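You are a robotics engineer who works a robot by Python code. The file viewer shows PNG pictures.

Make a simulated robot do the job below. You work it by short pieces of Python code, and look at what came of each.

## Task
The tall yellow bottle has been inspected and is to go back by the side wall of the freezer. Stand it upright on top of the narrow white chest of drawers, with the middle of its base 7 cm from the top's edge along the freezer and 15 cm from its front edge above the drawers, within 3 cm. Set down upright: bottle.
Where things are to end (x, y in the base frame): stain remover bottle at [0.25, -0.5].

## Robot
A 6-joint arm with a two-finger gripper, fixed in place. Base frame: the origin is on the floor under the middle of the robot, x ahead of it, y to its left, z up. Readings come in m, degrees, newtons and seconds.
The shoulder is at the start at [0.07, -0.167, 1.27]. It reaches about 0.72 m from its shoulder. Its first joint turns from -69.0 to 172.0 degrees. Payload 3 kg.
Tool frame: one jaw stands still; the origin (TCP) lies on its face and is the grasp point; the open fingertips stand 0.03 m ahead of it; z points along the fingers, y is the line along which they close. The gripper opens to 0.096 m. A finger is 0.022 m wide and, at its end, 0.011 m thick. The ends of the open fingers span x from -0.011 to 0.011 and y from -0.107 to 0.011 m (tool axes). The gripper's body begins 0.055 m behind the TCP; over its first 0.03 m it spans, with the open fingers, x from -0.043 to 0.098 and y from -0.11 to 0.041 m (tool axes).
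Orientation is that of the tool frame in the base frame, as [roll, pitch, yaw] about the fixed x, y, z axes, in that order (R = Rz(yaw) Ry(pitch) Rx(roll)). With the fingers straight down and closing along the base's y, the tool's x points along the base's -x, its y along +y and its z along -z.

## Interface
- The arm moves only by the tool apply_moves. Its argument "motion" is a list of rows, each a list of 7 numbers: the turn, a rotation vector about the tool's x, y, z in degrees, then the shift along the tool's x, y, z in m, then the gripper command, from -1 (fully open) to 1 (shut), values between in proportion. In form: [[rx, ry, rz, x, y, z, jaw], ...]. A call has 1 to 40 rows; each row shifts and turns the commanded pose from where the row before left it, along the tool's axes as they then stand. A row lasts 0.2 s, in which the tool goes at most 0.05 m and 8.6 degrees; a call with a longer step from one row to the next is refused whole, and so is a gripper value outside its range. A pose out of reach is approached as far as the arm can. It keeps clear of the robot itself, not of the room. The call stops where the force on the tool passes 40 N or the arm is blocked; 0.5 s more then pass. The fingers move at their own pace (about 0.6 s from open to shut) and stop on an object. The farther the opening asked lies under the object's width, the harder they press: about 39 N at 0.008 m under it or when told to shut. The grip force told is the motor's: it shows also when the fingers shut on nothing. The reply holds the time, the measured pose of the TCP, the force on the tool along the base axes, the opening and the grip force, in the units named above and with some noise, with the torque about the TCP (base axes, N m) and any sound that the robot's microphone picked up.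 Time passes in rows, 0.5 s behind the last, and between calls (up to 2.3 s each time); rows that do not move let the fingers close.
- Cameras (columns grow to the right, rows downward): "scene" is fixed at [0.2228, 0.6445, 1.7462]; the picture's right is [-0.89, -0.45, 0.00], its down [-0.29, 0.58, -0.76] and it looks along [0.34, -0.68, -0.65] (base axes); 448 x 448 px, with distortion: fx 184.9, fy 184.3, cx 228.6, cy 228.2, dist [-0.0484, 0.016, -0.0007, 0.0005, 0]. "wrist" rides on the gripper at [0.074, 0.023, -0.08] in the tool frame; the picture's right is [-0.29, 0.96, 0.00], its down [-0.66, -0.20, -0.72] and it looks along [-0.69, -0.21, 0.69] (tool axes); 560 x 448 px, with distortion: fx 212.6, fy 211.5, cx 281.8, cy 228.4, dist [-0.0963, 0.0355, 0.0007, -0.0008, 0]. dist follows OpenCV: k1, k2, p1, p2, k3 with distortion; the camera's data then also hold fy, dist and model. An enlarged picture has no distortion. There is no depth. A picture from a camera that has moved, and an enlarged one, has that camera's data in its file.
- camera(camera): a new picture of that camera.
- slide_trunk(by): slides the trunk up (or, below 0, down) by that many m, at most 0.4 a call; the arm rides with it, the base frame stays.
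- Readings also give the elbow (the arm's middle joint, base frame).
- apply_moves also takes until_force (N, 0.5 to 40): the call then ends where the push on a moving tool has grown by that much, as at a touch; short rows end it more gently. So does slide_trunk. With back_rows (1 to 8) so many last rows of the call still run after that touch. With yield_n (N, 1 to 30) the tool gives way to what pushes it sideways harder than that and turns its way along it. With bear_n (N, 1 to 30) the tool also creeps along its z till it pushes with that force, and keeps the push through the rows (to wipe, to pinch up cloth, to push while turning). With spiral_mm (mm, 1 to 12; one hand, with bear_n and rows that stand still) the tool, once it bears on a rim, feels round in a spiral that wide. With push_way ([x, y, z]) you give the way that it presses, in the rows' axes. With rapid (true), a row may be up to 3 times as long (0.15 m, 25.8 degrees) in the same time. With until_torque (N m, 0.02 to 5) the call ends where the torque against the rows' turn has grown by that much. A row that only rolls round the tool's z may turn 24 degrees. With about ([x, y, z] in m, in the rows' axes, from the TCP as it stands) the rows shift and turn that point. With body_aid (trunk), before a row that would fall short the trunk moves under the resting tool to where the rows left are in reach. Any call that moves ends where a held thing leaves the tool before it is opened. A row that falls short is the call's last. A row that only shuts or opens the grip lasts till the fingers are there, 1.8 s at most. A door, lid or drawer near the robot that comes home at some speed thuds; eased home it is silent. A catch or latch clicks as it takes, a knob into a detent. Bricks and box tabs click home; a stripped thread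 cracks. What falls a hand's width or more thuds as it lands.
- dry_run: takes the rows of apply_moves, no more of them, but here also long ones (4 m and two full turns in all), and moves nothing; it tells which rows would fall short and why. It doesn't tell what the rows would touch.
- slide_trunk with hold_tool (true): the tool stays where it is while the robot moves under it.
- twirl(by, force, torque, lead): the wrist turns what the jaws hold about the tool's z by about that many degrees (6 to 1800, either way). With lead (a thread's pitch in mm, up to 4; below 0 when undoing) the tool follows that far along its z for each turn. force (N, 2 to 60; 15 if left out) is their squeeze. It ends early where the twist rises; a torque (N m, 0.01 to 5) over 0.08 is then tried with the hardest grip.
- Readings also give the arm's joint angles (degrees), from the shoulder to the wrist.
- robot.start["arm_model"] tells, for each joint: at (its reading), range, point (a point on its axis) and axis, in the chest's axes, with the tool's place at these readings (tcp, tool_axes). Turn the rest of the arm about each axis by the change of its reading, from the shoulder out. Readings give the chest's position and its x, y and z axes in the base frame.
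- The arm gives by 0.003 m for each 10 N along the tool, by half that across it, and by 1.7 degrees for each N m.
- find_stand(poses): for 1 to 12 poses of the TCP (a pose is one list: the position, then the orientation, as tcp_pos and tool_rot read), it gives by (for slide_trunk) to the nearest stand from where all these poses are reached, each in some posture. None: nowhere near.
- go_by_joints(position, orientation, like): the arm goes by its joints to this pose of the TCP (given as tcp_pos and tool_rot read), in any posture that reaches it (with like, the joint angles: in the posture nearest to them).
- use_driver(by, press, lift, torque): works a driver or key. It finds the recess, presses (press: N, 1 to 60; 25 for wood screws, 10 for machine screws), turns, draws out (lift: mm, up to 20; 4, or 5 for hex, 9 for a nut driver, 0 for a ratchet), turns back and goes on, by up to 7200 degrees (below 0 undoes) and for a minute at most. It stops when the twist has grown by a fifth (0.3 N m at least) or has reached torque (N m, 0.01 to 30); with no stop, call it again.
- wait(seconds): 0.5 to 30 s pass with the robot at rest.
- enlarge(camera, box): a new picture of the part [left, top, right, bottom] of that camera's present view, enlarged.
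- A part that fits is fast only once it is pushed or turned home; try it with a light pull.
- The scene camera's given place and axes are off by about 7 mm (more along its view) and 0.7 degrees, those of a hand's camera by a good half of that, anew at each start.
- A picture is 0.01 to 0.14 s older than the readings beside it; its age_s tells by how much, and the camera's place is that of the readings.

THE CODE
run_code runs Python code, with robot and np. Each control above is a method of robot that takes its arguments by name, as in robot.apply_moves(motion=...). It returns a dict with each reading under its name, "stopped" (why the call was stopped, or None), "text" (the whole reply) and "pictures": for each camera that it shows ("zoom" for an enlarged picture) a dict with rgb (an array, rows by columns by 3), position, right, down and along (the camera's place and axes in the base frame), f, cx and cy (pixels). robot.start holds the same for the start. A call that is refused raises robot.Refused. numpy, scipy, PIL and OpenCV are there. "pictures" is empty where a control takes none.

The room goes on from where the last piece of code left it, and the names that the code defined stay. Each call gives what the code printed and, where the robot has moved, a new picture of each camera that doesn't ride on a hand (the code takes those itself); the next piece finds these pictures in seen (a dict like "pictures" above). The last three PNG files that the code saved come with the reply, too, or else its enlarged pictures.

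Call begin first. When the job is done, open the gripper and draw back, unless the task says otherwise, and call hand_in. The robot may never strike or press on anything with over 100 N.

Request:
begin()

```text
The code runs in /workdir/runs/start0.
clock: 0.0
tcp_pos: [0.3634, -0.2335, 1.2396]
tool_rot: [179.8, 0.0, 180.0]
contact_force: [-0.2, -0.2, 0.5]
ft_torque: [0.02, 0.03, 0.0]
finger_gap: 0.096
gripper_force: 0.1
joint angles: [-5.2, 146.6, 0.0, 105.7, -35.3, 71.8, -171.0]
elbow: [0.1157, -0.3098, 1.4886]
trunk travel left (down, up): [-0.847, 0.093]
chest position: [0.0009, -0.0029, 1.2758]
chest axes: [[1.0, 0.0002, -0.0003], [-0.0002, 1.0, 0.0021], [0.0003, -0.0021, 1.0]]
at 0 s; pictures: scene
```

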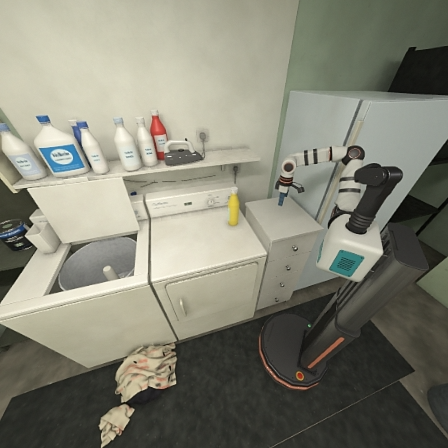

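```python
from PIL import Image
import json
print({k:v for k,v in robot.start.items() if k not in ('pictures',)})
r=robot.camera(camera='wrist'); w0=r['pictures']['wrist']; Image.fromarray(w0['rgb']).resize((1120,896),Image.LANCZOS).save('w0.png')
print({k:v for k,v in w0.items() if k!='rgb'})
r=robot.enlarge(camera='scene',box=[205,150,345,290]); z0=r['pictures']['zoom']; Image.fromarray(z0['rgb']).save('z0.png')
print({k:v for k,v in z0.items() if k!='rgb'}, z0['rgb'].shape)
```

```text
{'stopped': None, 'text': 'clock: 0.0\ntcp_pos: [0.3634, -0.2335, 1.2396]\ntool_rot: [179.8, 0.0, 180.0]\ncontact_force: [-0.2, -0.2, 0.5]\nft_torque: [0.02, 0.03, 0.0]\nfinger_gap: 0.096\ngripper_force: 0.1\njoint angles: [-5.2, 146.6, 0.0, 105.7, -35.3, 71.8, -171.0]\nelbow: [0.1157, -0.3098, 1.4886]\ntrunk travel left (down, up): [-0.847, 0.093]\nchest position: [0.0009, -0.0029, 1.2758]\nchest axes: [[1.0, 0.0002, -0.0003], [-0.0002, 1.0, 0.0021], [0.0003, -0.0021, 1.0]]', 'clock': 0.0, 'tcp_pos': [0.3634, -0.2335, 1.2396], 'tool_rot': [179.8, 0.0, 180.0], 'contact_force': [-0.2, -0.2, 0.5], 'ft_torque': [0.02, 0.03, 0.0], 'finger_gap': 0.096, 'gripper_force': 0.1, 'joint angles': [-5.2, 146.6, 0.0, 105.7, -35.3, 71.8, -171.0], 'elbow': [0.1157, -0.3098, 1.4886], 'trunk travel left (down, up)': [-0.847, 0.093], 'chest position': [0.0009, -0.0029, 1.2758], 'chest axes': [[1.0, 0.0002, -0.0003], [-0.0002, 1.0, 0.0021], [0.0003, -0.0021, 1.0]], 'arm_model': {'at': [-5.17, 146.62, 0.0, 105.75, -35.26, 71.8, -170.96], 'range': [[-66.0, 170.0], [-23.0, 147.0], [0.0, 0.0], [2.0, 144.0], [-164.0, 164.0], [-115.0, 115.0], [-172.0, 172.0]], 'point': [[0.0696, -0.1, -0.0048], [0.0696, -0.1643, -0.0047], [0.0755, -0.2075, 0.0609], [0.1167, -0.3083, 0.2115], [0.2047, -0.3104, 0.2068], [0.3625,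 -0.2277, 0.1511], [0.3626, -0.2279, 0.0961]], 'axis': [[0.0, -1.0, 0.0021], [-0.996, 0.0002, 0.0897], [0.0, 0.0, 0.0], [0.0494, 0.8362, 0.5462], [0.9382, 0.1487, -0.3124], [-0.1574, 0.9875, -0.0027], [0.0004, -0.0027, -1.0]], 'slides': [False, False, False, False, False, False, False], 'tcp': [0.3626, -0.2282, -0.0389], 'tool_axes': [[-1.0, -0.0002, -0.0004], [-0.0002, 1.0, -0.0027], [0.0004, -0.0027, -1.0]]}}
{'position': array([ 0.2892, -0.2118,  1.319 ]), 'right': array([0.2939, 0.9559, 0.0026]), 'down': array([ 0.6609, -0.2052,  0.7219]), 'along': array([ 0.6905, -0.2105, -0.692 ]), 'f': 212.6, 'cx': 281.8, 'cy': 228.4, 'fy': 211.5, 'dist': array([-0.0963,  0.0355,  0.0007, -0.0008,  0.    ]), 'model': 'radial', 'age_s': 0.112}
{'position': array([0.2228, 0.6445, 1.7462]), 'right': array([-0.8919, -0.4522,  0.    ]), 'down': array([-0.295 ,  0.5818, -0.758 ]), 'along': array([ 0.3427, -0.676 , -0.6523]), 'f': 577.4, 'cx': 75.3, 'cy': 250.1, 'age_s': 0.103} (448, 448, 3)
at 0 s; pictures: w0.png, z0.png
```

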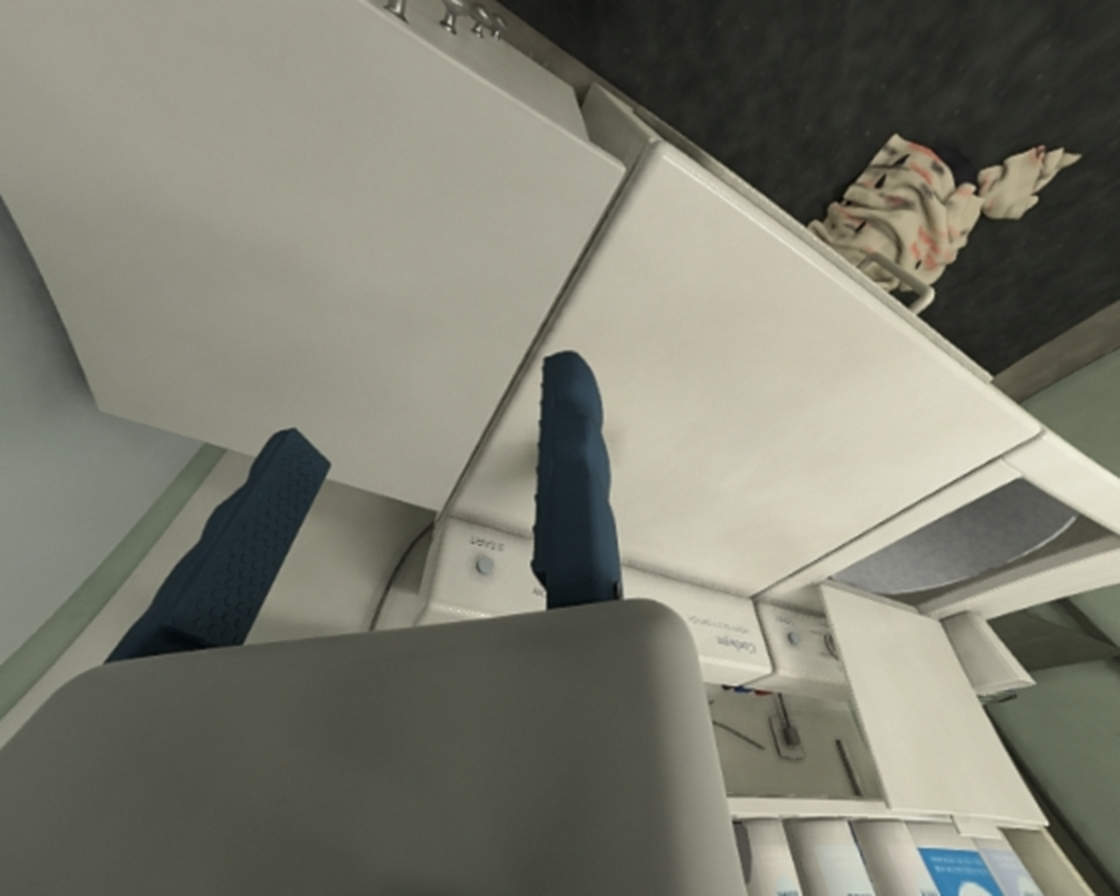

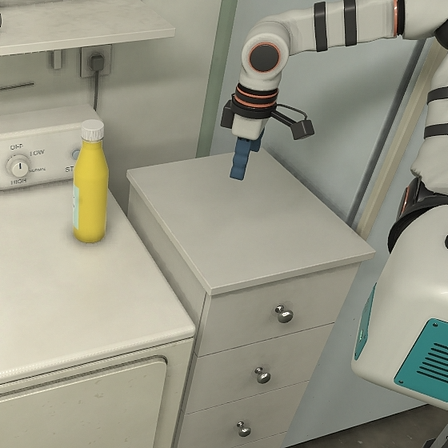

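```python
import cv2
from scipy.spatial.transform import Rotation as Rot
def ray(p,u,v):
    fx=p['f']; fy=p.get('fy',fx)
    if p.get('dist') is not None:
        K=np.array([[fx,0,p['cx']],[0,fy,p['cy']],[0,0,1.]])
        x,y=cv2.undistortPointsIter(np.array([[[u,v]]],float),K,np.array(p['dist'],float),None,None,(3,100,1e-9))[0,0]
    else:
        x,y=(u-p['cx'])/fx,(v-p['cy'])/fy
    d=x*np.array(p['right'])+y*np.array(p['down'])+np.array(p['along'])
    return np.array(p['position'],float),d/np.linalg.norm(d)
def proj(p,X):
    X=np.atleast_2d(X)-np.array(p['position'])
    c=np.stack([X@p['right'],X@p['down'],X@p['along']],1)
    fx=p['f']; fy=p.get('fy',fx)
    K=np.array([[fx,0,p['cx']],[0,fy,p['cy']],[0,0,1.]])
    d=np.array(p['dist'],float) if p.get('dist') is not None else np.zeros(5)
    return cv2.projectPoints(c,np.zeros(3),np.zeros(3),K,d)[0][:,0]
def tri(*rays):
    A=np.zeros((3,3));b=np.zeros(3)
    for o,d in rays:
        M=np.eye(3)-np.outer(d,d);A+=M;b+=M@o
    X=np.linalg.solve(A,b)
    return X,[float(np.linalg.norm(np.cross(X-o,d))) for o,d in rays]
def onz(p,u,v,z):
    o,d=ray(p,u,v); return o+d*(z-o[2])/d[2]
np.set_printoptions(precision=4,suppress=True)
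for n,a,b in [('FL',(212,290),(625,168)),('BL',(126,171),(440,511)),('BR',(262,149),(100,410)),('dryerFR',(193,328),(657,142))]:
    print(n,tri(ray(z0,*a),ray(w0,b[0]/2-.25,b[1]/2-.25)))
for z in (0.88,0.9,0.92,0.94):
    print(z,[onz(z0,*a,z) for a in [(212,290),(126,171),(262,149),(374,252),(89,234)]])
r=robot.enlarge(camera='scene',box=[205,178,265,238]); z1=r['pictures']['zoom']; Image.fromarray(z1['rgb']).resize((896,896),Image.LANCZOS).save('z1.png')
r=robot.enlarge(camera='scene',box=[240,175,330,265]); z2=r['pictures']['zoom']; Image.fromarray(z2['rgb']).resize((896,896),Image.LANCZOS).save('z2.png')
r=robot.enlarge(camera='scene',box=[220,60,448,400]); z3=r['pictures']['zoom']; Image.fromarray(z3['rgb']).resize((z3['rgb'].shape[1]*2,z3['rgb'].shape[0]*2),Image.LANCZOS).save('z3.png')
```

```text
FL (array([ 0.3571, -0.1877,  0.9593]), [0.010040345404186206, 0.01004034540418629])
BL (array([ 0.661 , -0.4902,  0.9788]), [0.013667594201782029, 0.01366759420178238])
BR (array([ 0.3779, -0.6626,  1.0293]), [0.016841855874083732, 0.01684185587408381])
dryerFR (array([ 0.3679, -0.1516,  0.8763]), [0.005429046797256146, 0.005429046797255948])
0.88 [array([ 0.3594, -0.2686,  0.88  ]), array([ 0.7042, -0.6117,  0.88  ]), array([ 0.3994, -0.8961,  0.88  ]), array([ 0.0645, -0.5567,  0.88  ]), array([ 0.6754, -0.3202,  0.88  ])]
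0.9 [array([ 0.3563, -0.2475,  0.9   ]), array([ 0.6931, -0.5827,  0.9   ]), array([ 0.3954, -0.8605,  0.9   ]), array([ 0.0682, -0.5289,  0.9   ]), array([ 0.6649, -0.2979,  0.9   ])]
0.92 [array([ 0.3531, -0.2265,  0.92  ]), array([ 0.6819, -0.5537,  0.92  ]), array([ 0.3913, -0.8249,  0.92  ]), array([ 0.0718, -0.5012,  0.92  ]), array([ 0.6545, -0.2757,  0.92  ])]
0.94 [array([ 0.35  , -0.2054,  0.94  ]), array([ 0.6708, -0.5247,  0.94  ]), array([ 0.3872, -0.7894,  0.94  ]), array([ 0.0755, -0.4735,  0.94  ]), array([ 0.644 , -0.2534,  0.94  ])]
at 0 s; pictures: z1.png, z2.png, z3.png
```

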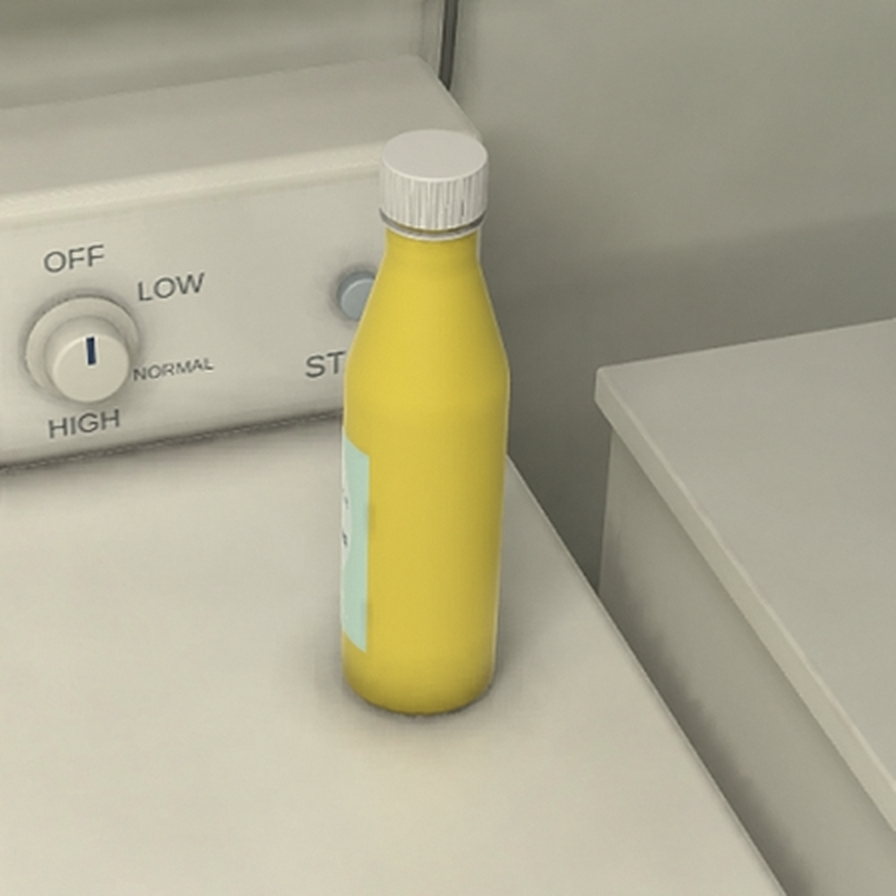

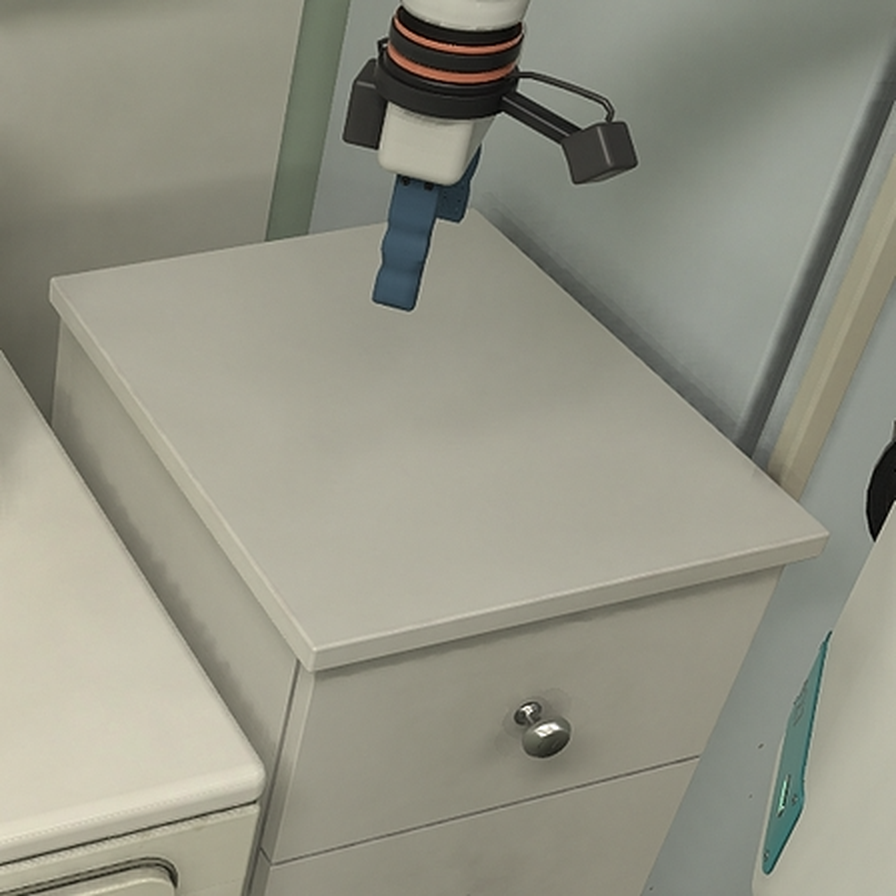

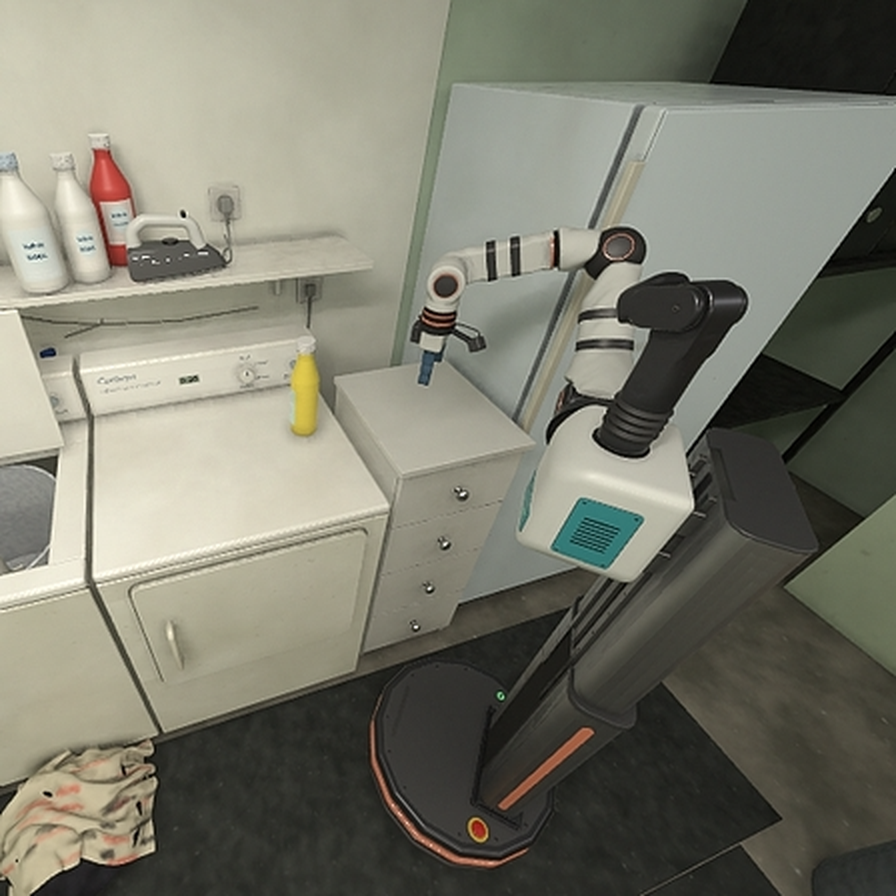

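```python
AM=robot.start['arm_model']
AT=np.array(AM['at']); PT=np.array(AM['point']); AX=np.array(AM['axis']); RG=np.array(AM['range'])
TCP0=np.array(AM['tcp']); TA0=np.array(AM['tool_axes']).T
CH0=np.array(robot.start['chest position']); CHR=np.array(robot.start['chest axes']).T
def fk(q,ch=CH0):
    R=np.eye(3); t=np.zeros(3); pts=[]
    for i in range(7):
        pts.append(R@PT[i]+t)
        if i==2: continue
        a=AX[i]/np.linalg.norm(AX[i])
        Ri=Rot.from_rotvec(a*np.radians(q[i]-AT[i])).as_matrix()
        t=t+R@(PT[i]-Ri@PT[i]); R=R@Ri
    pts=np.array(pts)@CHR.T+ch
    return CHR@(R@TCP0+t)+ch, CHR@R@TA0, pts
print(fk(AT))
last=robot.start
def pose(r=None):
    r=r or last
    return np.array(r['tcp_pos']),Rot.from_euler('xyz',r['tool_rot'],degrees=True).as_matrix()
def rows_to(p0,R0,p1,R1,jaw,step=0.03,astep=6.0):
    rv=Rot.from_matrix(R0.T@R1).as_rotvec()
    n=int(max(1,np.ceil(np.linalg.norm(p1-p0)/step),np.ceil(np.degrees(np.linalg.norm(rv))/astep)))
    rows=[];R=R0.copy()
    for i in range(n):
        d=R.T@((p1-p0)/n)
        rows.append([*map(float,np.degrees(rv)/n),*map(float,d),float(jaw)])
        R=R@Rot.from_rotvec(rv/n).as_matrix()
    return rows
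def show(r):
    print({k:r[k] for k in ('stopped','tcp_pos','tool_rot','contact_force','ft_torque','finger_gap','gripper_force','joint angles','elbow','chest position') if k in r})
def mv(p1,R1,jaw,step=0.03,astep=6.0,**kw):
    global last
    p0,R0=pose()
    rows=rows_to(p0,R0,np.array(p1,float),R1,jaw,step,astep)
    last=robot.apply_moves(motion=rows,**kw); show(last); return last
W={}
def snap(name,s=2):
    r=robot.camera(camera='wrist'); p=r['pictures']['wrist']; W[name]=p
    Image.fromarray(p['rgb']).resize((560*s,448*s),Image.LANCZOS).save(name+'.png'); return p
W['w0']=w0
p,R=pose()
for i,a in enumerate((40,80,120)):
    mv(p,R@Rot.from_euler('z',a,degrees=True).as_matrix(),-1)
    snap('w%d'%(i+1))
```

```text
(array([ 0.3635, -0.2309,  1.2363]), array([[-1.    , -0.0004,  0.0001],
       [-0.0004,  1.    , -0.0006],
       [-0.0001, -0.0006, -1.    ]]), array([[ 0.0705, -0.1029,  1.2708],
       [ 0.0705, -0.1672,  1.2707],
       [ 0.0765, -0.2105,  1.3362],
       [ 0.1177, -0.3116,  1.4866],
       [ 0.2057, -0.3137,  1.4819],
       [ 0.3635, -0.2308,  1.4263],
       [ 0.3636, -0.2309,  1.3713]]))
{'stopped': None, 'tcp_pos': [0.3617, -0.2321, 1.2382], 'tool_rot': [179.8, -0.2, 140.1], 'contact_force': [0.5, -0.2, -0.2], 'ft_torque': [0.0, 0.02, 0.0], 'finger_gap': 0.096, 'gripper_force': 0.1, 'joint angles': [-5.2, 146.5, 0.0, 106.2, -35.3, 71.4, -130.8], 'elbow': [0.115, -0.3119, 1.485], 'chest position': [0.0008, -0.0027, 1.2758]}
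{'stopped': None, 'tcp_pos': [0.3638, -0.2336, 1.2407], 'tool_rot': [179.8, -0.1, 99.6], 'contact_force': [-0.2, -0.5, 0.4], 'ft_torque': [-0.02, 0.0, 0.03], 'finger_gap': 0.096, 'gripper_force': 0.1, 'joint angles': [-5.1, 146.7, 0.0, 105.8, -35.2, 71.6, -90.6], 'elbow': [0.114, -0.3113, 1.4848], 'chest position': [0.0008, -0.0026, 1.2758]}
{'stopped': None, 'tcp_pos': [0.3647, -0.2326, 1.2402], 'tool_rot': [180.0, -0.1, 60.2], 'contact_force': [-0.2, -0.5, 0.4], 'ft_torque': [0.01, 0.0, -0.01], 'finger_gap': 0.096, 'gripper_force': 0.1, 'joint angles': [-5.3, 146.6, 0.0, 105.6, -35.3, 71.8, -51.2], 'elbow': [0.1178, -0.3131, 1.4861], 'chest position': [0.0009, -0.0027, 1.2758]}
at 6 s; pictures: scene, w1.png, w2.png, w3.png
```

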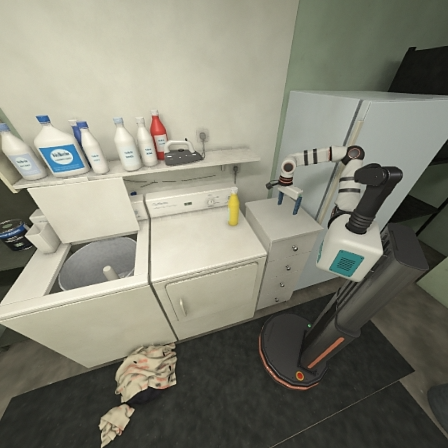

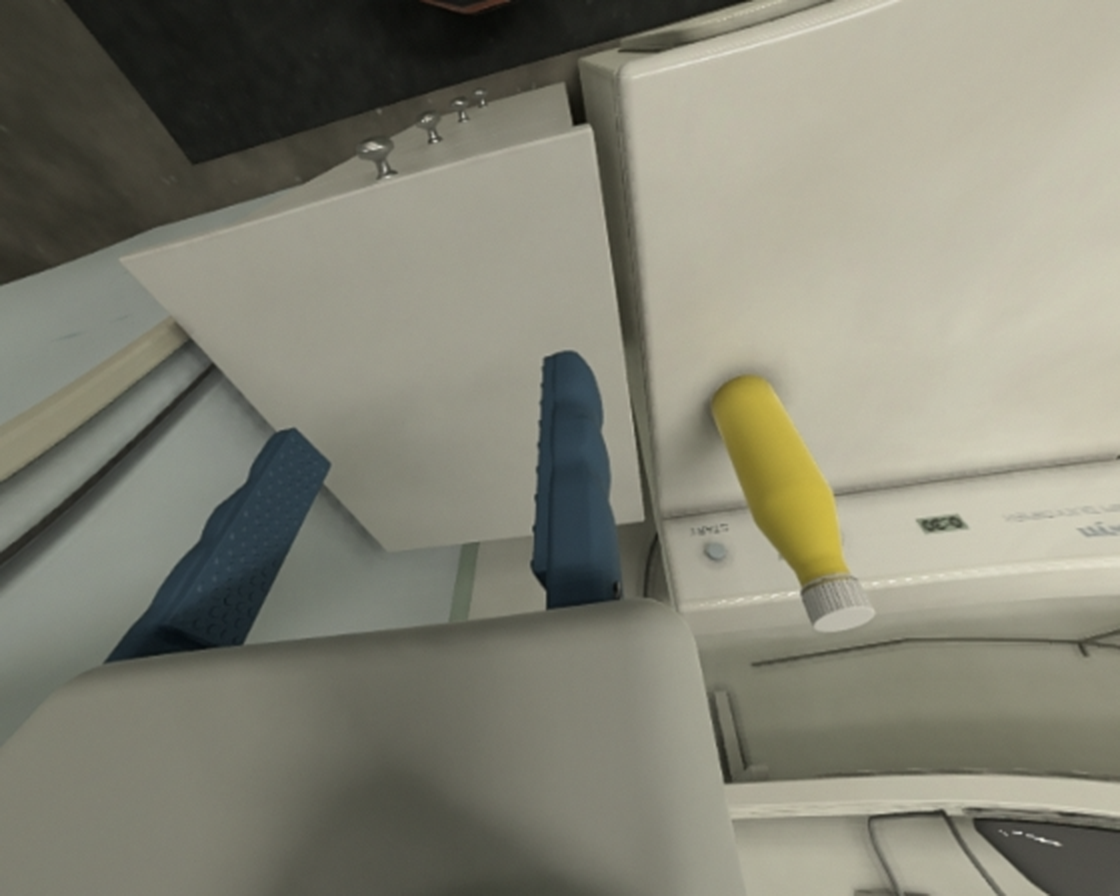

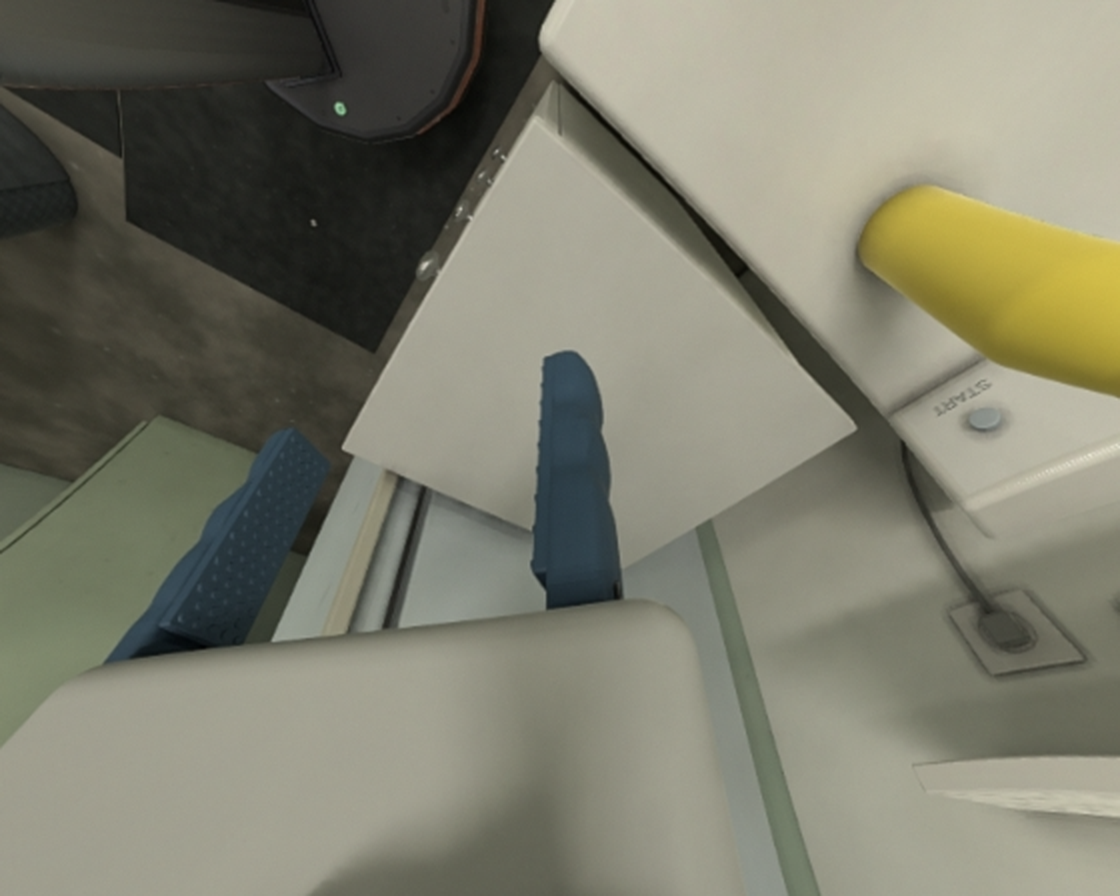

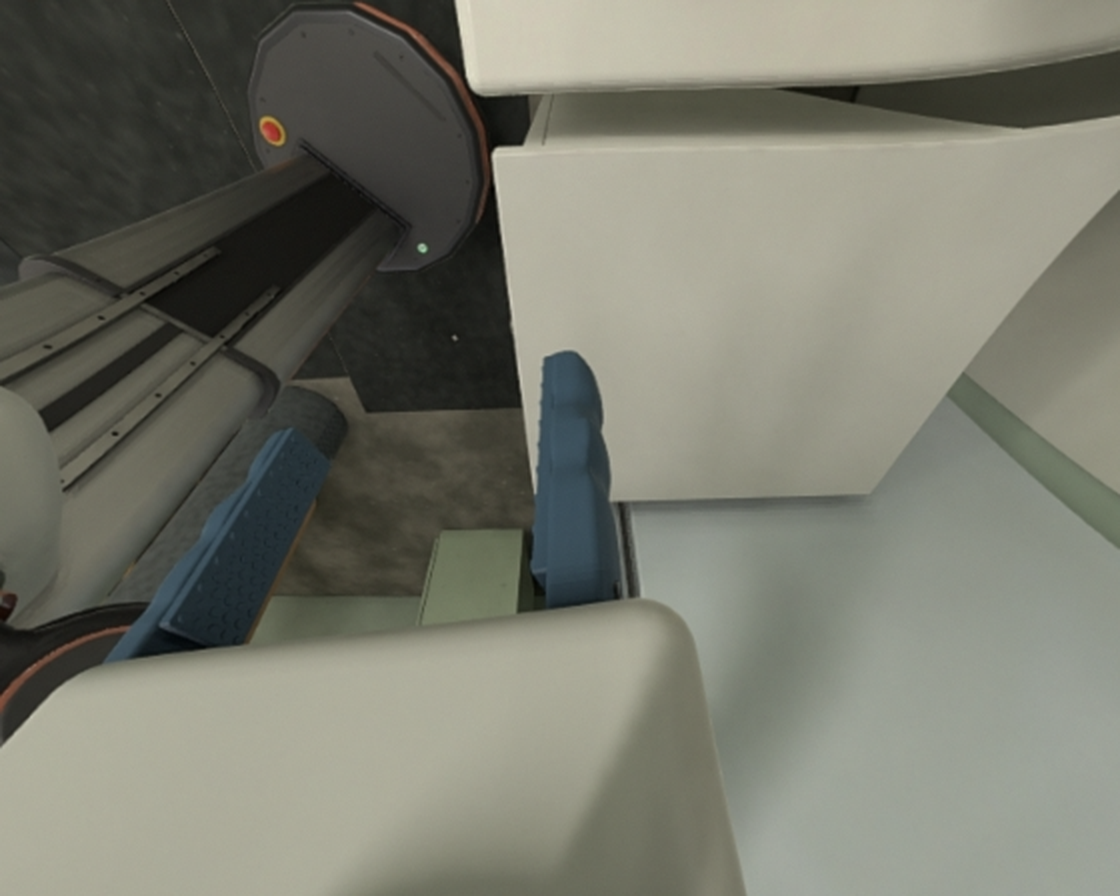

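```python
from scipy.optimize import least_squares
W['z0']=z0;W['z1']=z1;W['z2']=z2;W['z3']=z3
obs={'FL':{'w0':(625,168),'w1':(589,126),'w2':(535,117),'w3':(493,150),'z2':(313,652)},
'FR':{'w1':(120,259),'w2':(342,447),'z2':(829,535)},
'BL':{'w0':(440,511),'w1':(643,521),'w2':(857,429),'z2':(50,279),'z1':(596,370)},
'BR':{'w0':(100,410),'w1':(388,551),'w3':(870,493),'z2':(476,209)},
'cap':{'w1':(844,618),'z1':(435,153)},
'start':{'w0':(483,566),'w1':(714,551),'w2':(986,420),'z1':(361,298)},
'led':{'w2':(340,108),'w3':(422,248),'z3':(501,695)},
'estop':{'w3':(270,130),'z3':(478,828)},
'mat':{'w1':(192,163),'w2':(126,220),'w3':(366,412),'z3':(781,818)},
}
obs.pop('mat')
def corr(p,x,kind):
    # x: 6 params; wrist in camera frame; scene in base frame
    q=dict(p); M=np.stack([p['right'],p['down'],p['along']],1)
    if kind=='w':
        M2=M@Rot.from_rotvec(x[3:]).as_matrix(); q['position']=np.array(p['position'])+M@x[:3]
    else:
        M2=Rot.from_rotvec(x[3:]).as_matrix()@M; q['position']=np.array(p['position'])+x[:3]
    q['right'],q['down'],q['along']=M2.T
    return q
def bundle(obs,extra=None):
    names=list(obs)
    X0=[tri(*[ray(W[k],u/2-.25,v/2-.25) for k,(u,v) in obs[n].items()])[0] for n in names]
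    def f(x):
        res=[x[:3]/0.004,x[3:6]/np.radians(.4),x[6:9]/0.007,x[9:12]/np.radians(.7)]
        P={n:x[12+3*i:15+3*i] for i,n in enumerate(names)}
        for n in names:
            for k,(u,v) in obs[n].items():
                c=corr(W[k],x[:6],'w') if k[0]=='w' else corr(W[k],x[6:12],'s')
                s=0.8 if k[0]=='w' else c['f']/185*0.4
                res.append((proj(c,P[n])[0]-[u/2-.25,v/2-.25])/s)
        res.append(np.array([P[a][2]-P['FL'][2] for a in('FR','BL','BR')])/0.001)
        if extra: res.append(extra(P))
        return np.concatenate(res)
    s=least_squares(f,np.r_[np.zeros(12),np.ravel(X0)],x_scale=0.01)
    cov=np.linalg.inv(s.jac.T@s.jac); sd=np.sqrt(np.diag(cov))
    print('cost',s.cost,'wrist',s.x[:3],np.degrees(s.x[3:6]),'scene',s.x[6:9],np.degrees(s.x[9:12]))
    P={n:s.x[12+3*i:15+3*i] for i,n in enumerate(names)}
    for i,n in enumerate(names): print(n,P[n],sd[12+3*i:15+3*i])
    return s.x[:6],s.x[6:12],P,s
xw,xs,P,s=bundle(obs)
print(np.round(s.fun,1))
for a,b in (('FL','FR'),('BL','BR'),('FL','BL'),('FR','BR')):
    d=P[b]-P[a]; print(a,b,np.linalg.norm(d),np.degrees(np.arctan2(d[1],d[0])))
```

```text
cost 13.759931905821707 wrist [ 0.0051 -0.003  -0.0031] [0.4782 0.0597 0.1111] scene [ 0.0017 -0.0008 -0.0001] [-0.6637  0.1362  0.6144]
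FL [ 0.3575 -0.1819  0.9796] [0.0007 0.0008 0.0055]
FR [ 0.089  -0.4494  0.9798] [0.0031 0.0031 0.0056]
BL [ 0.6676 -0.4955  0.9797] [0.0035 0.0037 0.0056]
BR [ 0.3995 -0.7633  0.9796] [0.0033 0.0057 0.0056]
cap [ 0.6748 -0.3051  1.1896] [0.0048 0.003  0.0046]
start [ 0.8057 -0.4948  0.9853] [0.0067 0.0058 0.0069]
led [-0.0716 -0.1745  0.2549] [0.0052 0.004  0.0136]
estop [-0.0712  0.181   0.2535] [0.0054 0.0049 0.0129]
[ 1.3 -0.8 -0.8  1.2  0.1  0.3  0.2 -0.1 -0.  -0.9  0.2  0.9 -0.1 -0.1
  0.9 -0.2  0.1  1.4 -1.1 -0.2 -0.4  0.1 -0.4 -1.4  2.3  1.1  0.1  0.1
 -1.  -0.  -0.1 -1.   1.  -0.3  0.2 -0.1  0.4 -0.1 -0.2  0.3  0.2 -0.4
 -0.4  0.2 -0.7 -0.2 -0.   0.2 -0.   0.5 -0.1 -0.4 -0.1  0.1  0.2 -0.2
  0.1 -0.4  0.5  0.8 -1.3 -0.5  0.1  0.1  0.1 -0.2  0.2 -0.   0.2  0.1
 -0.1]
FL FR 0.37899109877773135 -135.11493523571826
BL BR 0.3788890603393389 -135.03145792603863
FL BL 0.4410175858890489 -45.32780249226112
FR BR 0.44156929430570285 -45.31424791811302
at 6 s; pictures: none, as the robot has not moved
```

```python
C=lambda k: corr(W[k],xw,'w') if k[0]=='w' else corr(W[k],xs,'s')
R2=lambda k,u,v: ray(C(k),u/2-.25,v/2-.25)
def axis_dist(k,u,v,c):
    o,d=R2(k,u,v); t=((c[:2]-o[:2])@d[:2])/(d[:2]@d[:2]); X=o+t*d
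    return round(float(np.linalg.norm(X[:2]-c[:2])),4),round(float(X[2]),4)
c=P['cap']
print('profile z1',[axis_dist('z1',*a,c) for a in [(380,185),(488,185),(388,245),(479,245),(345,370),(510,370),(342,520),(502,520),(343,660),(496,660)]])
print('profile w1',[axis_dist('w1',*a,c) for a in [(713,410),(772,388),(757,528),(834,492),(802,585),(847,570)]])
print('w2',[axis_dist('w2',*a,c) for a in [(868,265),(940,188),(1000,365),(1100,235)]])
# base's near rim
for k,a in (('z1',(420,714)),('w1',(742,376)),('w2',(885,202))):
    o,d=R2(k,*a); L=np.linalg.norm(c[:2]-o[:2])
    for rr in (0.028,0.032):
        t=(L-rr)/np.linalg.norm(d[:2]); print(k,rr,o+t*d)
print('dryer corner',tri(R2('w0',657,143),R2('w1',626,72),R2('w2',545,42),R2('w3',472,85),R2('z2',258,775)))
print('shelf corner',tri(R2('w2',914,765),R2('z3',373,262)))
print('freezer gap at chest',tri(R2('w1',215,365),R2('w2',424,487),R2('z2',742,445)))
u=np.array([0.704,-0.710,0]);v=np.array([-0.710,-0.704,0]);FR=P['FR']
def onplane(k,a,b,off):
    o,d=R2(k,a,b); t=(off-(o-FR)@v)/(d@v); X=o+t*d; return np.array([(X-FR)@u,(X-FR)@v,X[2]])
for off in (0,0.01,0.02,0.04):
    print(off,'seam',[onplane(*a,off) for a in [('w1',212,367),('w1',0,560),('w2',422,490),('w2',388,628),('z2',742,445),('z2',893,60),('z3',640,108)]])
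    print('   front edge',[onplane(*a,off) for a in [('w1',170,318),('w1',0,428),('w2',385,472),('w2',326,633),('z2',800,500),('z2',893,290),('z3',664,111)]])
```

```text
profile z1 [(0.023, 1.1754), (0.0231, 1.1767), (0.0191, 1.1464), (0.0204, 1.1475), (0.0374, 1.0829), (0.0366, 1.0851), (0.0384, 1.0006), (0.0365, 1.003), (0.0375, 0.9171), (0.0371, 0.9198)]
profile w1 [(0.0363, 0.9144), (0.0354, 0.9229), (0.0377, 1.0907), (0.0374, 1.0822), (0.0194, 1.1552), (0.0175, 1.1537)]
w2 [(0.0376, 0.915), (0.0345, 0.9207), (0.0384, 1.0885), (0.0355, 1.0566)]
z1 0.028 [ 0.662  -0.2802  0.9063]
z1 0.032 [ 0.6603 -0.2766  0.9096]
w1 0.028 [ 0.6529 -0.284   0.9089]
w1 0.032 [ 0.6492 -0.2827  0.9135]
w2 0.028 [ 0.6545 -0.2831  0.9062]
w2 0.032 [ 0.6509 -0.2814  0.9116]
dryer corner (array([ 0.3668, -0.1453,  0.8992]), [0.0031449105080535813, 0.0024156270458205987, 0.0011402986332016793, 0.0013426769583689685, 0.0008753476783521625])
shelf corner (array([ 0.6533, -0.6853,  1.2683]), [0.004004557555782272, 0.004004557555782495])
freezer gap at chest (array([ 0.1541, -0.5297,  0.9766]), [0.0017297773993649314, 0.0011538191622216026, 0.0006185196102173839])
0 seam [array([0.1   , 0.    , 0.9887]), array([ 0.1006, -0.    ,  1.1932]), array([0.0978, 0.    , 0.9912]), array([ 0.1026, -0.    ,  1.1611]), array([ 0.0929, -0.    ,  0.9863]), array([ 0.093, -0.   ,  1.273]), array([ 0.0861, -0.    ,  1.6698])]
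   front edge [array([ 0.05  , -0.    ,  0.9859]), array([0.0495, 0.    , 1.1319]), array([0.0499, 0.    , 0.9881]), array([0.0509, 0.    , 1.1796]), array([ 0.0316, -0.    ,  0.985 ]), array([ 0.0297, -0.    ,  1.1517]), array([ 0.0386, -0.    ,  1.6696])]
0.01 seam [array([0.1038, 0.01  , 0.9798]), array([0.1044, 0.01  , 1.1898]), array([0.1003, 0.01  , 0.9833]), array([0.1053, 0.01  , 1.1573]), array([0.1018, 0.01  , 0.9776]), array([0.102 , 0.01  , 1.2676]), array([0.095, 0.01 , 1.669])]
   front edge [array([0.0525, 0.01  , 0.9768]), array([0.052 , 0.01  , 1.1268]), array([0.0512, 0.01  , 0.9802]), array([0.0523, 0.01  , 1.1762]), array([0.0398, 0.01  , 0.9762]), array([0.038 , 0.01  , 1.1448]), array([0.047 , 0.01  , 1.6687])]
0.02 seam [array([0.1077, 0.02  , 0.9708]), array([0.1082, 0.02  , 1.1864]), array([0.1029, 0.02  , 0.9754]), array([0.1079, 0.02  , 1.1535]), array([0.1108, 0.02  , 0.9688]), array([0.1109, 0.02  , 1.2621]), array([0.1039, 0.02  , 1.6681])]
   front edge [array([0.0549, 0.02  , 0.9678]), array([0.0544, 0.02  , 1.1217]), array([0.0526, 0.02  , 0.9722]), array([0.0537, 0.02  , 1.1729]), array([0.048 , 0.02  , 0.9674]), array([0.0462, 0.02  , 1.138 ]), array([0.0553, 0.02  , 1.6678])]
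0.04 seam [array([0.1153, 0.04  , 0.9529]), array([0.1159, 0.04  , 1.1796]), array([0.1079, 0.04  , 0.9596]), array([0.1132, 0.04  , 1.1459]), array([0.1286, 0.04  , 0.9512]), array([0.1288, 0.04  , 1.2512]), array([0.1216, 0.04  , 1.6663])]
   front edge [array([0.0599, 0.04  , 0.9497]), array([0.0593, 0.04  , 1.1116]), array([0.0554, 0.04  , 0.9562]), array([0.0565, 0.04  , 1.1661]), array([0.0645, 0.04  , 0.9499]), array([0.0626, 0.04  , 1.1242]), array([0.0719, 0.04  , 1.6661])]
at 6 s; pictures: none, as the robot has not moved
```

```python
import time
U=np.array([0.704,-0.710,0]);U/=np.linalg.norm(U);V=np.array([U[1],-U[0],0]);FR=P['FR'].copy()
print(V)
def room(X):
    X=np.atleast_2d(X); return np.stack([(X-FR)@U,(X-FR)@V,X[:,2]],1)
print('shelf',room([0.6533,-0.6853,1.268]),'dryer',room([0.3668,-0.1453,0.9]),'bottle',room(P['cap']),'start',room(P['start']))
BOX={'freezer':([0.03,0.01,0],[0.9,0.7,1.68]),'chest':([-0.03,-0.38,0],[0.44,0,0.98]),'dryer':([-0.03,-1.1,0],[0.7,-0.40,0.915]),
'panel':([0.52,-1.1,0],[0.7,-0.40,1.08]),'shelf':([0.55,-2,1.24],[0.8,-0.22,1.28])}
def boxd(X,b):
    lo,hi=map(np.array,b); d=np.maximum(lo-X,X-hi)
    return np.linalg.norm(np.maximum(d,0),axis=1)+np.minimum(d.max(1),0)
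GP=np.array([[x,y,z] for x in(-.011,.011) for y in(-.107,.011) for z in(.03,-.055)]+[[x,y,z] for x in(-.043,.098) for y in(-.11,.041) for z in(-.055,-.085)]+[[x,y,z] for x in(-.06,.11) for y in(-.05,.05) for z in(-.11,)])
def clear(q,ch):
    p,R,pts=fk(q,ch)
    S=[];r=[];nm=[]
    for a,b,rad,n in((pts[1],pts[3],.055,'upper'),(pts[3],pts[5],.05,'fore'),(pts[5],p-R[:,2]*.09,.05,'wrist')):
        for t in np.linspace(0,1,8): S.append(a+(b-a)*t); r.append(rad); nm.append(n)
    for g in GP: S.append(p+R@g); r.append(0); nm.append('hand')
    X=room(np.array(S)); r=np.array(r); nm=np.array(nm)
    out={}
    for k,b in BOX.items():
        d=boxd(X,b)-r
        for n in('upper','fore','wrist','hand'):
            m=d[nm==n].min()
            if n not in out or m<out[n][0]: out[n]=(round(float(m),3),k)
    return out
IDX=[0,1,3,4,5,6]
AXn=np.array([a/max(np.linalg.norm(a),1e-9) for a in AX])
def rod(a,t):
    K=np.array([[0,-a[2],a[1]],[a[2],0,-a[0]],[-a[1],a[0],0]]); return np.eye(3)+np.sin(t)*K+(1-np.cos(t))*K@K
def fkj(q,ch):
    R=CHR.copy(); t=ch.copy(); pts=[];axs=[]
    for i in IDX:
        pts.append(R@PT[i]+t); axs.append(R@AXn[i])
        Ri=rod(AXn[i],np.radians(q[i]-AT[i])); t=t+R@(PT[i]-Ri@PT[i]); R=R@Ri
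    p=R@TCP0+t; pts=np.array(pts);axs=np.array(axs)
    return p,R@TA0,np.vstack([np.cross(axs,p-pts).T,axs.T])
def ik(p,R,q0,ch,it=40):
    q=np.array(q0,float)
    for _ in range(it):
        pp,RR,J=fkj(q,ch)
        e=np.r_[p-pp,0.25*cv2.Rodrigues(R@RR.T)[0].ravel()]
        if np.linalg.norm(e)<2e-4: return q,True
        J=J*np.array([1,1,1,.25,.25,.25])[:,None]
        dq=np.degrees(J.T@np.linalg.solve(J@J.T+1e-5*np.eye(6),e)); m=np.abs(dq).max()
        q[IDX]+=dq*min(1,25/m)
    return q,False
def wrapq(q): return (q+180)%360-180
def inlim(q): return np.all((q>=RG[:,0])&(q<=RG[:,1]))
def allik(p,R,ch):
    sols=[]
    for s in([-5,140,0,100,-35,70,0],[-30,130,0,60,60,60,0],[20,20,0,90,0,30,0],[60,50,0,70,60,-60,0]):
        q,ok=ik(p,R,s,ch)
        if not ok: continue
        q2=q.copy(); q2[4]+=180;q2[5]*=-1;q2[6]+=180
        for qq in(wrapq(q),wrapq(q2)):
            if inlim(qq) and not any(np.abs(qq-o).max()<3 for o in sols): sols.append(qq)
    return sols
def side(yaw,pitch):
    y,p=np.radians([yaw,pitch]); z=np.array([np.cos(y)*np.cos(p),np.sin(y)*np.cos(p),-np.sin(p)])
    yy=np.array([np.sin(y),-np.cos(y),0]); return np.stack([np.cross(yy,z),yy,z],1)
B0=np.array([0.675,-0.305,0.915]); G=np.array([0.247,-0.503,0.98]); HG=0.125
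t0=time.time()
for pitch in(0,20,40):
  for h in(1.15,1.276,1.36):
    ch=CH0.copy();ch[2]=h
    for yaw in(-65,-80,-95,-110):
        R=side(yaw,pitch); p=G+[0,0,HG]+R[:,1]*.037
        for q in allik(p,R,ch):
            cl=clear(q,ch)
            if q[4]>-90 and q[4]<=90: print('place',pitch,h,yaw,np.round(q).astype(int),[cl[k][0] for k in cl])
print(time.time()-t0)
```

```text
[-0.7101 -0.7041  0.    ]
shelf [[ 0.5649 -0.2346  1.268 ]] dryer [[-0.0203 -0.4113  0.9   ]] bottle [[ 0.31   -0.5175  1.1896]] start [[ 0.5369 -0.4769  0.9853]]
place 20 1.36 -110 [-53 120   0 108  57 -95 -19] [0.065, 0.07, 0.13, 0.07]
2.492124080657959
at 6 s; pictures: none, as the robot has not moved
```

```python
def allik(p,R,ch,lim=True):
    sols=[]
    for s in([-5,140,0,100,-35,70,0],[-50,120,0,100,60,-60,0],[20,20,0,90,0,30,0],[60,60,0,100,60,-60,0]):
        q,ok=ik(p,R,s,ch)
        if not ok: continue
        q2=q.copy(); q2[4]+=180;q2[5]*=-1;q2[6]+=180
        for qq in(wrapq(q),wrapq(q2)):
            if (inlim(qq) or not lim) and not any(np.abs(qq-o).max()<3 for o in sols): sols.append(qq)
    return sols
t0=time.time()
for pitch in(0,15,30,45,60):
  for h in(1.0,1.1,1.2,1.28,1.36):
    ch=CH0.copy();ch[2]=h
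    for yaw in(-65,-85,-105,-125):
        R=side(yaw,pitch); p=G+[0,0,HG]+R[:,1]*.037
        for q in allik(p,R,ch):
            cl=clear(q,ch)
            print('place',pitch,h,yaw,np.round(q).astype(int),[cl[k][0] for k in cl])
print(time.time()-t0)
for pitch in(0,15,30,45,60):
  for h in(1.1,1.2,1.28,1.36):
    ch=CH0.copy();ch[2]=h
    for yaw in(-45,-20,5,30):
        R=side(yaw,pitch); p=B0+[0,0,HG]+R[:,1]*.037
        for q in allik(p,R,ch):
            cl=clear(q,ch)
            if q[5]<0: print('pick',pitch,h,yaw,np.round(q).astype(int),[cl[k][0] for k in cl])
```

```text
place 0 1.28 -125 [ -57  131    0   98 -106  111  160] [0.115, 0.075, 0.075, 0.046]
place 0 1.28 -125 [ -57  131    0   98   74 -111  -20] [0.115, 0.114, 0.114, 0.065]
place 0 1.36 -85 [ -49   50    0  110  -45 -101  -55] [0.122, 0.075, 0.064, 0.028]
place 0 1.36 -85 [-49  50   0 110 135 101 125] [0.122, -0.005, -0.019, -0.029]
place 15 1.28 -125 [ -37  116    0  105 -115  114  151] [0.04, 0.045, 0.098, 0.045]
place 15 1.28 -125 [ -37  116    0  105   65 -114  -29] [0.04, 0.045, 0.117, 0.048]
place 15 1.36 -125 [-65 134   0  93 -99  90 163] [0.132, 0.124, 0.098, 0.045]
place 15 1.36 -125 [-65 134   0  93  81 -90 -17] [0.132, 0.137, 0.124, 0.056]
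place 15 1.36 -125 [ -62  123    0  119   74 -101    5] [0.086, 0.091, 0.098, 0.045]
5.10270881652832
pick 0 1.1 -45 [  43   12    0   87  -45  -57 -141] [-0.047, -0.065, 0.082, 0.072]
pick 0 1.1 -45 [  45    2    0   64  -70  -47 -116] [-0.022, -0.06, 0.067, 0.05]
pick 0 1.1 -20 [  39   30    0   84    0  -37 -157] [-0.081, -0.076, 0.054, 0.044]
pick 0 1.1 -20 [  40   10    0   78  -25  -32 -150] [-0.036, -0.08, 0.014, 0.012]
pick 0 1.1 5 [-59 146   0  58 -62 -39  36] [0.116, 0.01, 0.01, -0.0]
pick 0 1.1 5 [ 44  31   0  57  81 -26 124] [-0.082, -0.084, -0.084, -0.043]
pick 0 1.1 5 [ 42  24   0  80  39 -34 165] [-0.075, -0.08, 0.01, 0.0]
pick 0 1.1 30 [ 66  31   0  42  89 -57 114] [-0.008, -0.003, 0.01, 0.009]
pick 0 1.2 -45 [  36    9    0   80  -58  -49 -125] [-0.017, -0.012, 0.108, 0.094]
pick 0 1.2 -45 [ 38   4   0  53 -86 -43 -92] [-0.005, -0.016, 0.067, 0.05]
pick 0 1.2 -20 [  31   26    0   78  -13  -24 -146] [-0.028, -0.023, 0.074, 0.064]
pick 0 1.2 -20 [  32   13    0   62  -61  -15 -108] [-0.022, -0.031, 0.014, 0.012]
pick 0 1.2 5 [ 38  23   0  47 115 -21  82] [-0.013, -0.089, -0.072, -0.048]
pick 0 1.2 5 [ 35  23   0  72  54 -22 148] [-0.023, -0.018, 0.01, 0.0]
pick 0 1.28 -45 [  35    6    0   65  -74  -44 -105] [0.051, 0.056, 0.134, 0.112]
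pick 0 1.28 -45 [  39    5    0   35 -104  -43  -66] [0.059, 0.034, 0.067, 0.05]
pick 0 1.28 -20 [  31   19    0   47 -128  -12  -35] [0.044, 0.014, 0.014, 0.012]
pick 0 1.28 5 [ 42  18   0  28 143 -28  47] [0.071, -0.052, -0.033, -0.019]
pick 0 1.28 5 [ 36  24   0  57  94 -19 106] [0.062, 0.01, 0.01, 0.0]
pick 0 1.36 -20 [  38    8    0   39 -127  -19  -45] [0.133, 0.109, 0.12, 0.117]
pick 15 1.1 -45 [  50   14    0   84  -32  -71 -149] [-0.066, -0.061, 0.09, 0.087]
pick 15 1.1 -45 [  52    0    0   65  -52  -61 -134] [-0.029, -0.05, 0.08, 0.059]
pick 15 1.1 -20 [  47   29    0   81    9  -55 -167] [-0.076, -0.071, 0.059, 0.056]
pick 15 1.1 -20 [  47   10    0   80  -13  -54 -162] [-0.05, -0.07, 0.056, 0.031]
pick 15 1.1 5 [ 52  34   0  58  56 -45 148] [-0.053, -0.048, -0.026, -0.028]
pick 15 1.1 5 [ 50  23   0  77  32 -54 169] [-0.075, -0.07, 0.044, 0.031]
pick 15 1.1 30 [ 73  28   0  39  68 -65 126] [0.018, 0.023, 0.042, 0.031]
pick 15 1.2 -45 [  40   12    0   80  -37  -61 -138] [-0.016, -0.011, 0.107, 0.104]
pick 15 1.2 -45 [  42    1    0   59  -60  -51 -118] [0.002, 0.0, 0.08, 0.059]
pick 15 1.2 -20 [  36   28    0   77    5  -41 -161] [-0.012, -0.007, 0.068, 0.065]
pick 15 1.2 -20 [  36    9    0   73  -19  -38 -154] [-0.018, -0.015, 0.056, 0.031]
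pick 15 1.2 5 [ 42  30   0  50  70 -32 130] [0.01, -0.025, -0.051, -0.054]
pick 15 1.2 5 [ 40  22   0  73  36 -40 163] [-0.01, -0.005, 0.044, 0.031]
pick 15 1.28 -45 [  36   10    0   70  -46  -52 -126] [0.052, 0.057, 0.125, 0.119]
pick 15 1.28 -45 [ 39   2   0  45 -72 -44 -98] [0.062, 0.058, 0.08, 0.059]
pick 15 1.28 -20 [  32   24    0   67   -1  -28 -157] [0.052, 0.057, 0.076, 0.073]
pick 15 1.28 -20 [  33    9    0   59  -34  -22 -136] [0.044, 0.044, 0.056, 0.031]
pick 15 1.28 5 [ 40  24   0  36  96 -24  97] [0.075, -0.05, -0.065, -0.043]
pick 15 1.28 5 [ 37  20   0  62  46 -29 150] [0.06, 0.059, 0.044, 0.031]
pick 15 1.36 -45 [  39    7    0   50  -63  -43 -106] [0.139, 0.144, 0.151, 0.137]
pick 15 1.36 -45 [ 46   5   0  15 -99 -39 -62] [0.158, 0.096, 0.08, 0.059]
pick 15 1.36 -20 [  34   20    0   50  -16  -13 -146] [0.131, 0.12, 0.094, 0.092]
pick 15 1.36 -20 [  36   17    0   32 -123   -7  -41] [0.133, 0.062, 0.056, 0.031]
pick 15 1.36 5 [ 45  21   0  35  83 -23 107] [0.167, 0.059, 0.044, 0.031]
pick 30 1.1 -45 [  60   15    0   75  -23  -83 -153] [-0.044, -0.039, 0.099, 0.08]
pick 30 1.1 -45 [  61    0    0   60  -39  -75 -141] [-0.039, -0.034, 0.095, 0.078]
pick 30 1.1 -20 [  57   10    0   72   -8  -71 -167] [-0.057, -0.052, 0.077, 0.063]
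pick 30 1.1 5 [ 63  32   0  51  42 -62 152] [-0.016, -0.011, 0.009, 0.005]
pick 30 1.1 5 [ 61  20   0  67  26 -71 168] [-0.034, -0.029, 0.068, 0.061]
pick 30 1.2 -45 [  48   15    0   74  -24  -73 -145] [0.01, 0.015, 0.111, 0.091]
pick 30 1.2 -45 [  49    1    0   59  -42  -64 -132] [0.015, 0.02, 0.095, 0.078]
pick 30 1.2 -20 [  45   27    0   71   11  -58 -169] [0.013, 0.018, 0.073, 0.054]
pick 30 1.2 -20 [  45   10    0   71   -9  -58 -162] [-0.004, 0.001, 0.077, 0.063]
pick 30 1.2 5 [ 51  31   0  48  49 -49 146] [0.04, 0.045, 0.0, -0.005]
pick 30 1.2 5 [ 49  20   0  67  28 -58 166] [0.019, 0.024, 0.068, 0.061]
pick 30 1.28 -45 [  42   13    0   67  -28  -63 -138] [0.07, 0.075, 0.122, 0.102]
pick 30 1.28 -45 [  44    1    0   49  -48  -54 -120] [0.076, 0.08, 0.095, 0.078]
pick 30 1.28 -20 [  39   25    0   63    9  -45 -168] [0.072, 0.077, 0.076, 0.057]
pick 30 1.28 -20 [  39    9    0   62  -13  -44 -158] [0.058, 0.063, 0.077, 0.063]
pick 30 1.28 5 [ 47  28   0  37  59 -37 132] [0.101, 0.031, -0.019, -0.023]
pick 30 1.28 5 [ 44  19   0  58  32 -46 160] [0.081, 0.086, 0.068, 0.061]
pick 30 1.36 -45 [  42   11    0   51  -36  -50 -127] [0.149, 0.154, 0.137, 0.117]
pick 30 1.36 -45 [ 46   2   0  27 -62 -41 -98] [0.158, 0.13, 0.095, 0.078]
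pick 30 1.36 -20 [  39   22    0   47    7  -28 -169] [0.146, 0.124, 0.074, 0.055]
pick 30 1.36 -20 [  39    8    0   43  -23  -26 -147] [0.137, 0.109, 0.077, 0.063]
pick 30 1.36 5 [ 48  17   0  37  43 -32 143] [0.174, 0.105, 0.068, 0.061]
pick 45 1.1 -45 [  71   16    0   59  -17  -91 -155] [0.006, 0.011, 0.108, 0.065]
pick 45 1.1 -45 [  73    2    0   47  -28  -85 -144] [0.009, 0.014, 0.109, 0.091]
pick 45 1.1 -20 [  70   10    0   56   -6  -82 -169] [-0.002, 0.003, 0.096, 0.078]
pick 45 1.1 5 [ 80  28   0  32  28 -73 150] [0.045, 0.05, 0.034, 0.023]
pick 45 1.1 5 [ 78  16   0  45  17 -79 164] [0.033, 0.038, 0.09, 0.077]
pick 45 1.2 -45 [  58   17    0   62  -15  -82 -149] [0.05, 0.055, 0.115, 0.072]
pick 45 1.2 -45 [  59    3    0   51  -29  -76 -138] [0.05, 0.055, 0.109, 0.091]
pick 45 1.2 -20 [  56   10    0   60   -5  -72 -166] [0.039, 0.044, 0.096, 0.078]
pick 45 1.2 5 [ 65  29   0  35  34 -63 148] [0.087, 0.092, 0.031, 0.023]
pick 45 1.2 5 [ 63  17   0  50  21 -71 164] [0.07, 0.075, 0.09, 0.077]
pick 45 1.28 -45 [  52   16    0   56  -15  -72 -144] [0.105, 0.11, 0.121, 0.078]
pick 45 1.28 -45 [  53    3    0   44  -31  -65 -131] [0.105, 0.11, 0.109, 0.091]
pick 45 1.28 -20 [  49    9    0   54   -5  -60 -164] [0.093, 0.098, 0.096, 0.078]
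pick 45 1.28 5 [ 57  16   0  43  23 -58 160] [0.128, 0.133, 0.09, 0.077]
pick 45 1.36 -45 [  51   14    0   40  -20  -56 -138] [0.182, 0.187, 0.129, 0.085]
pick 45 1.36 -45 [  54    3    0   23  -38  -48 -118] [0.189, 0.167, 0.109, 0.091]
pick 45 1.36 -20 [  49    8    0   37   -8  -43 -160] [0.171, 0.15, 0.096, 0.078]
pick 60 1.1 -45 [  94   17    0   19  -15  -86 -154] [0.094, 0.111, 0.113, 0.053]
pick 60 1.2 -45 [  73   18    0   37   -9  -85 -152] [0.114, 0.119, 0.114, 0.055]
pick 60 1.2 -45 [  75    5    0   28  -18  -80 -140] [0.118, 0.123, 0.121, 0.094]
pick 60 1.2 -20 [  75   10    0   31   -3  -77 -169] [0.118, 0.123, 0.112, 0.094]
pick 60 1.28 -45 [  67   17    0   31   -8  -73 -149] [0.169, 0.174, 0.117, 0.058]
pick 60 1.28 -45 [  69    5    0   21  -19  -68 -136] [0.174, 0.178, 0.121, 0.094]
pick 60 1.28 -20 [  69    9    0   24   -3  -64 -167] [0.173, 0.177, 0.112, 0.094]
at 6 s; pictures: none, as the robot has not moved
```

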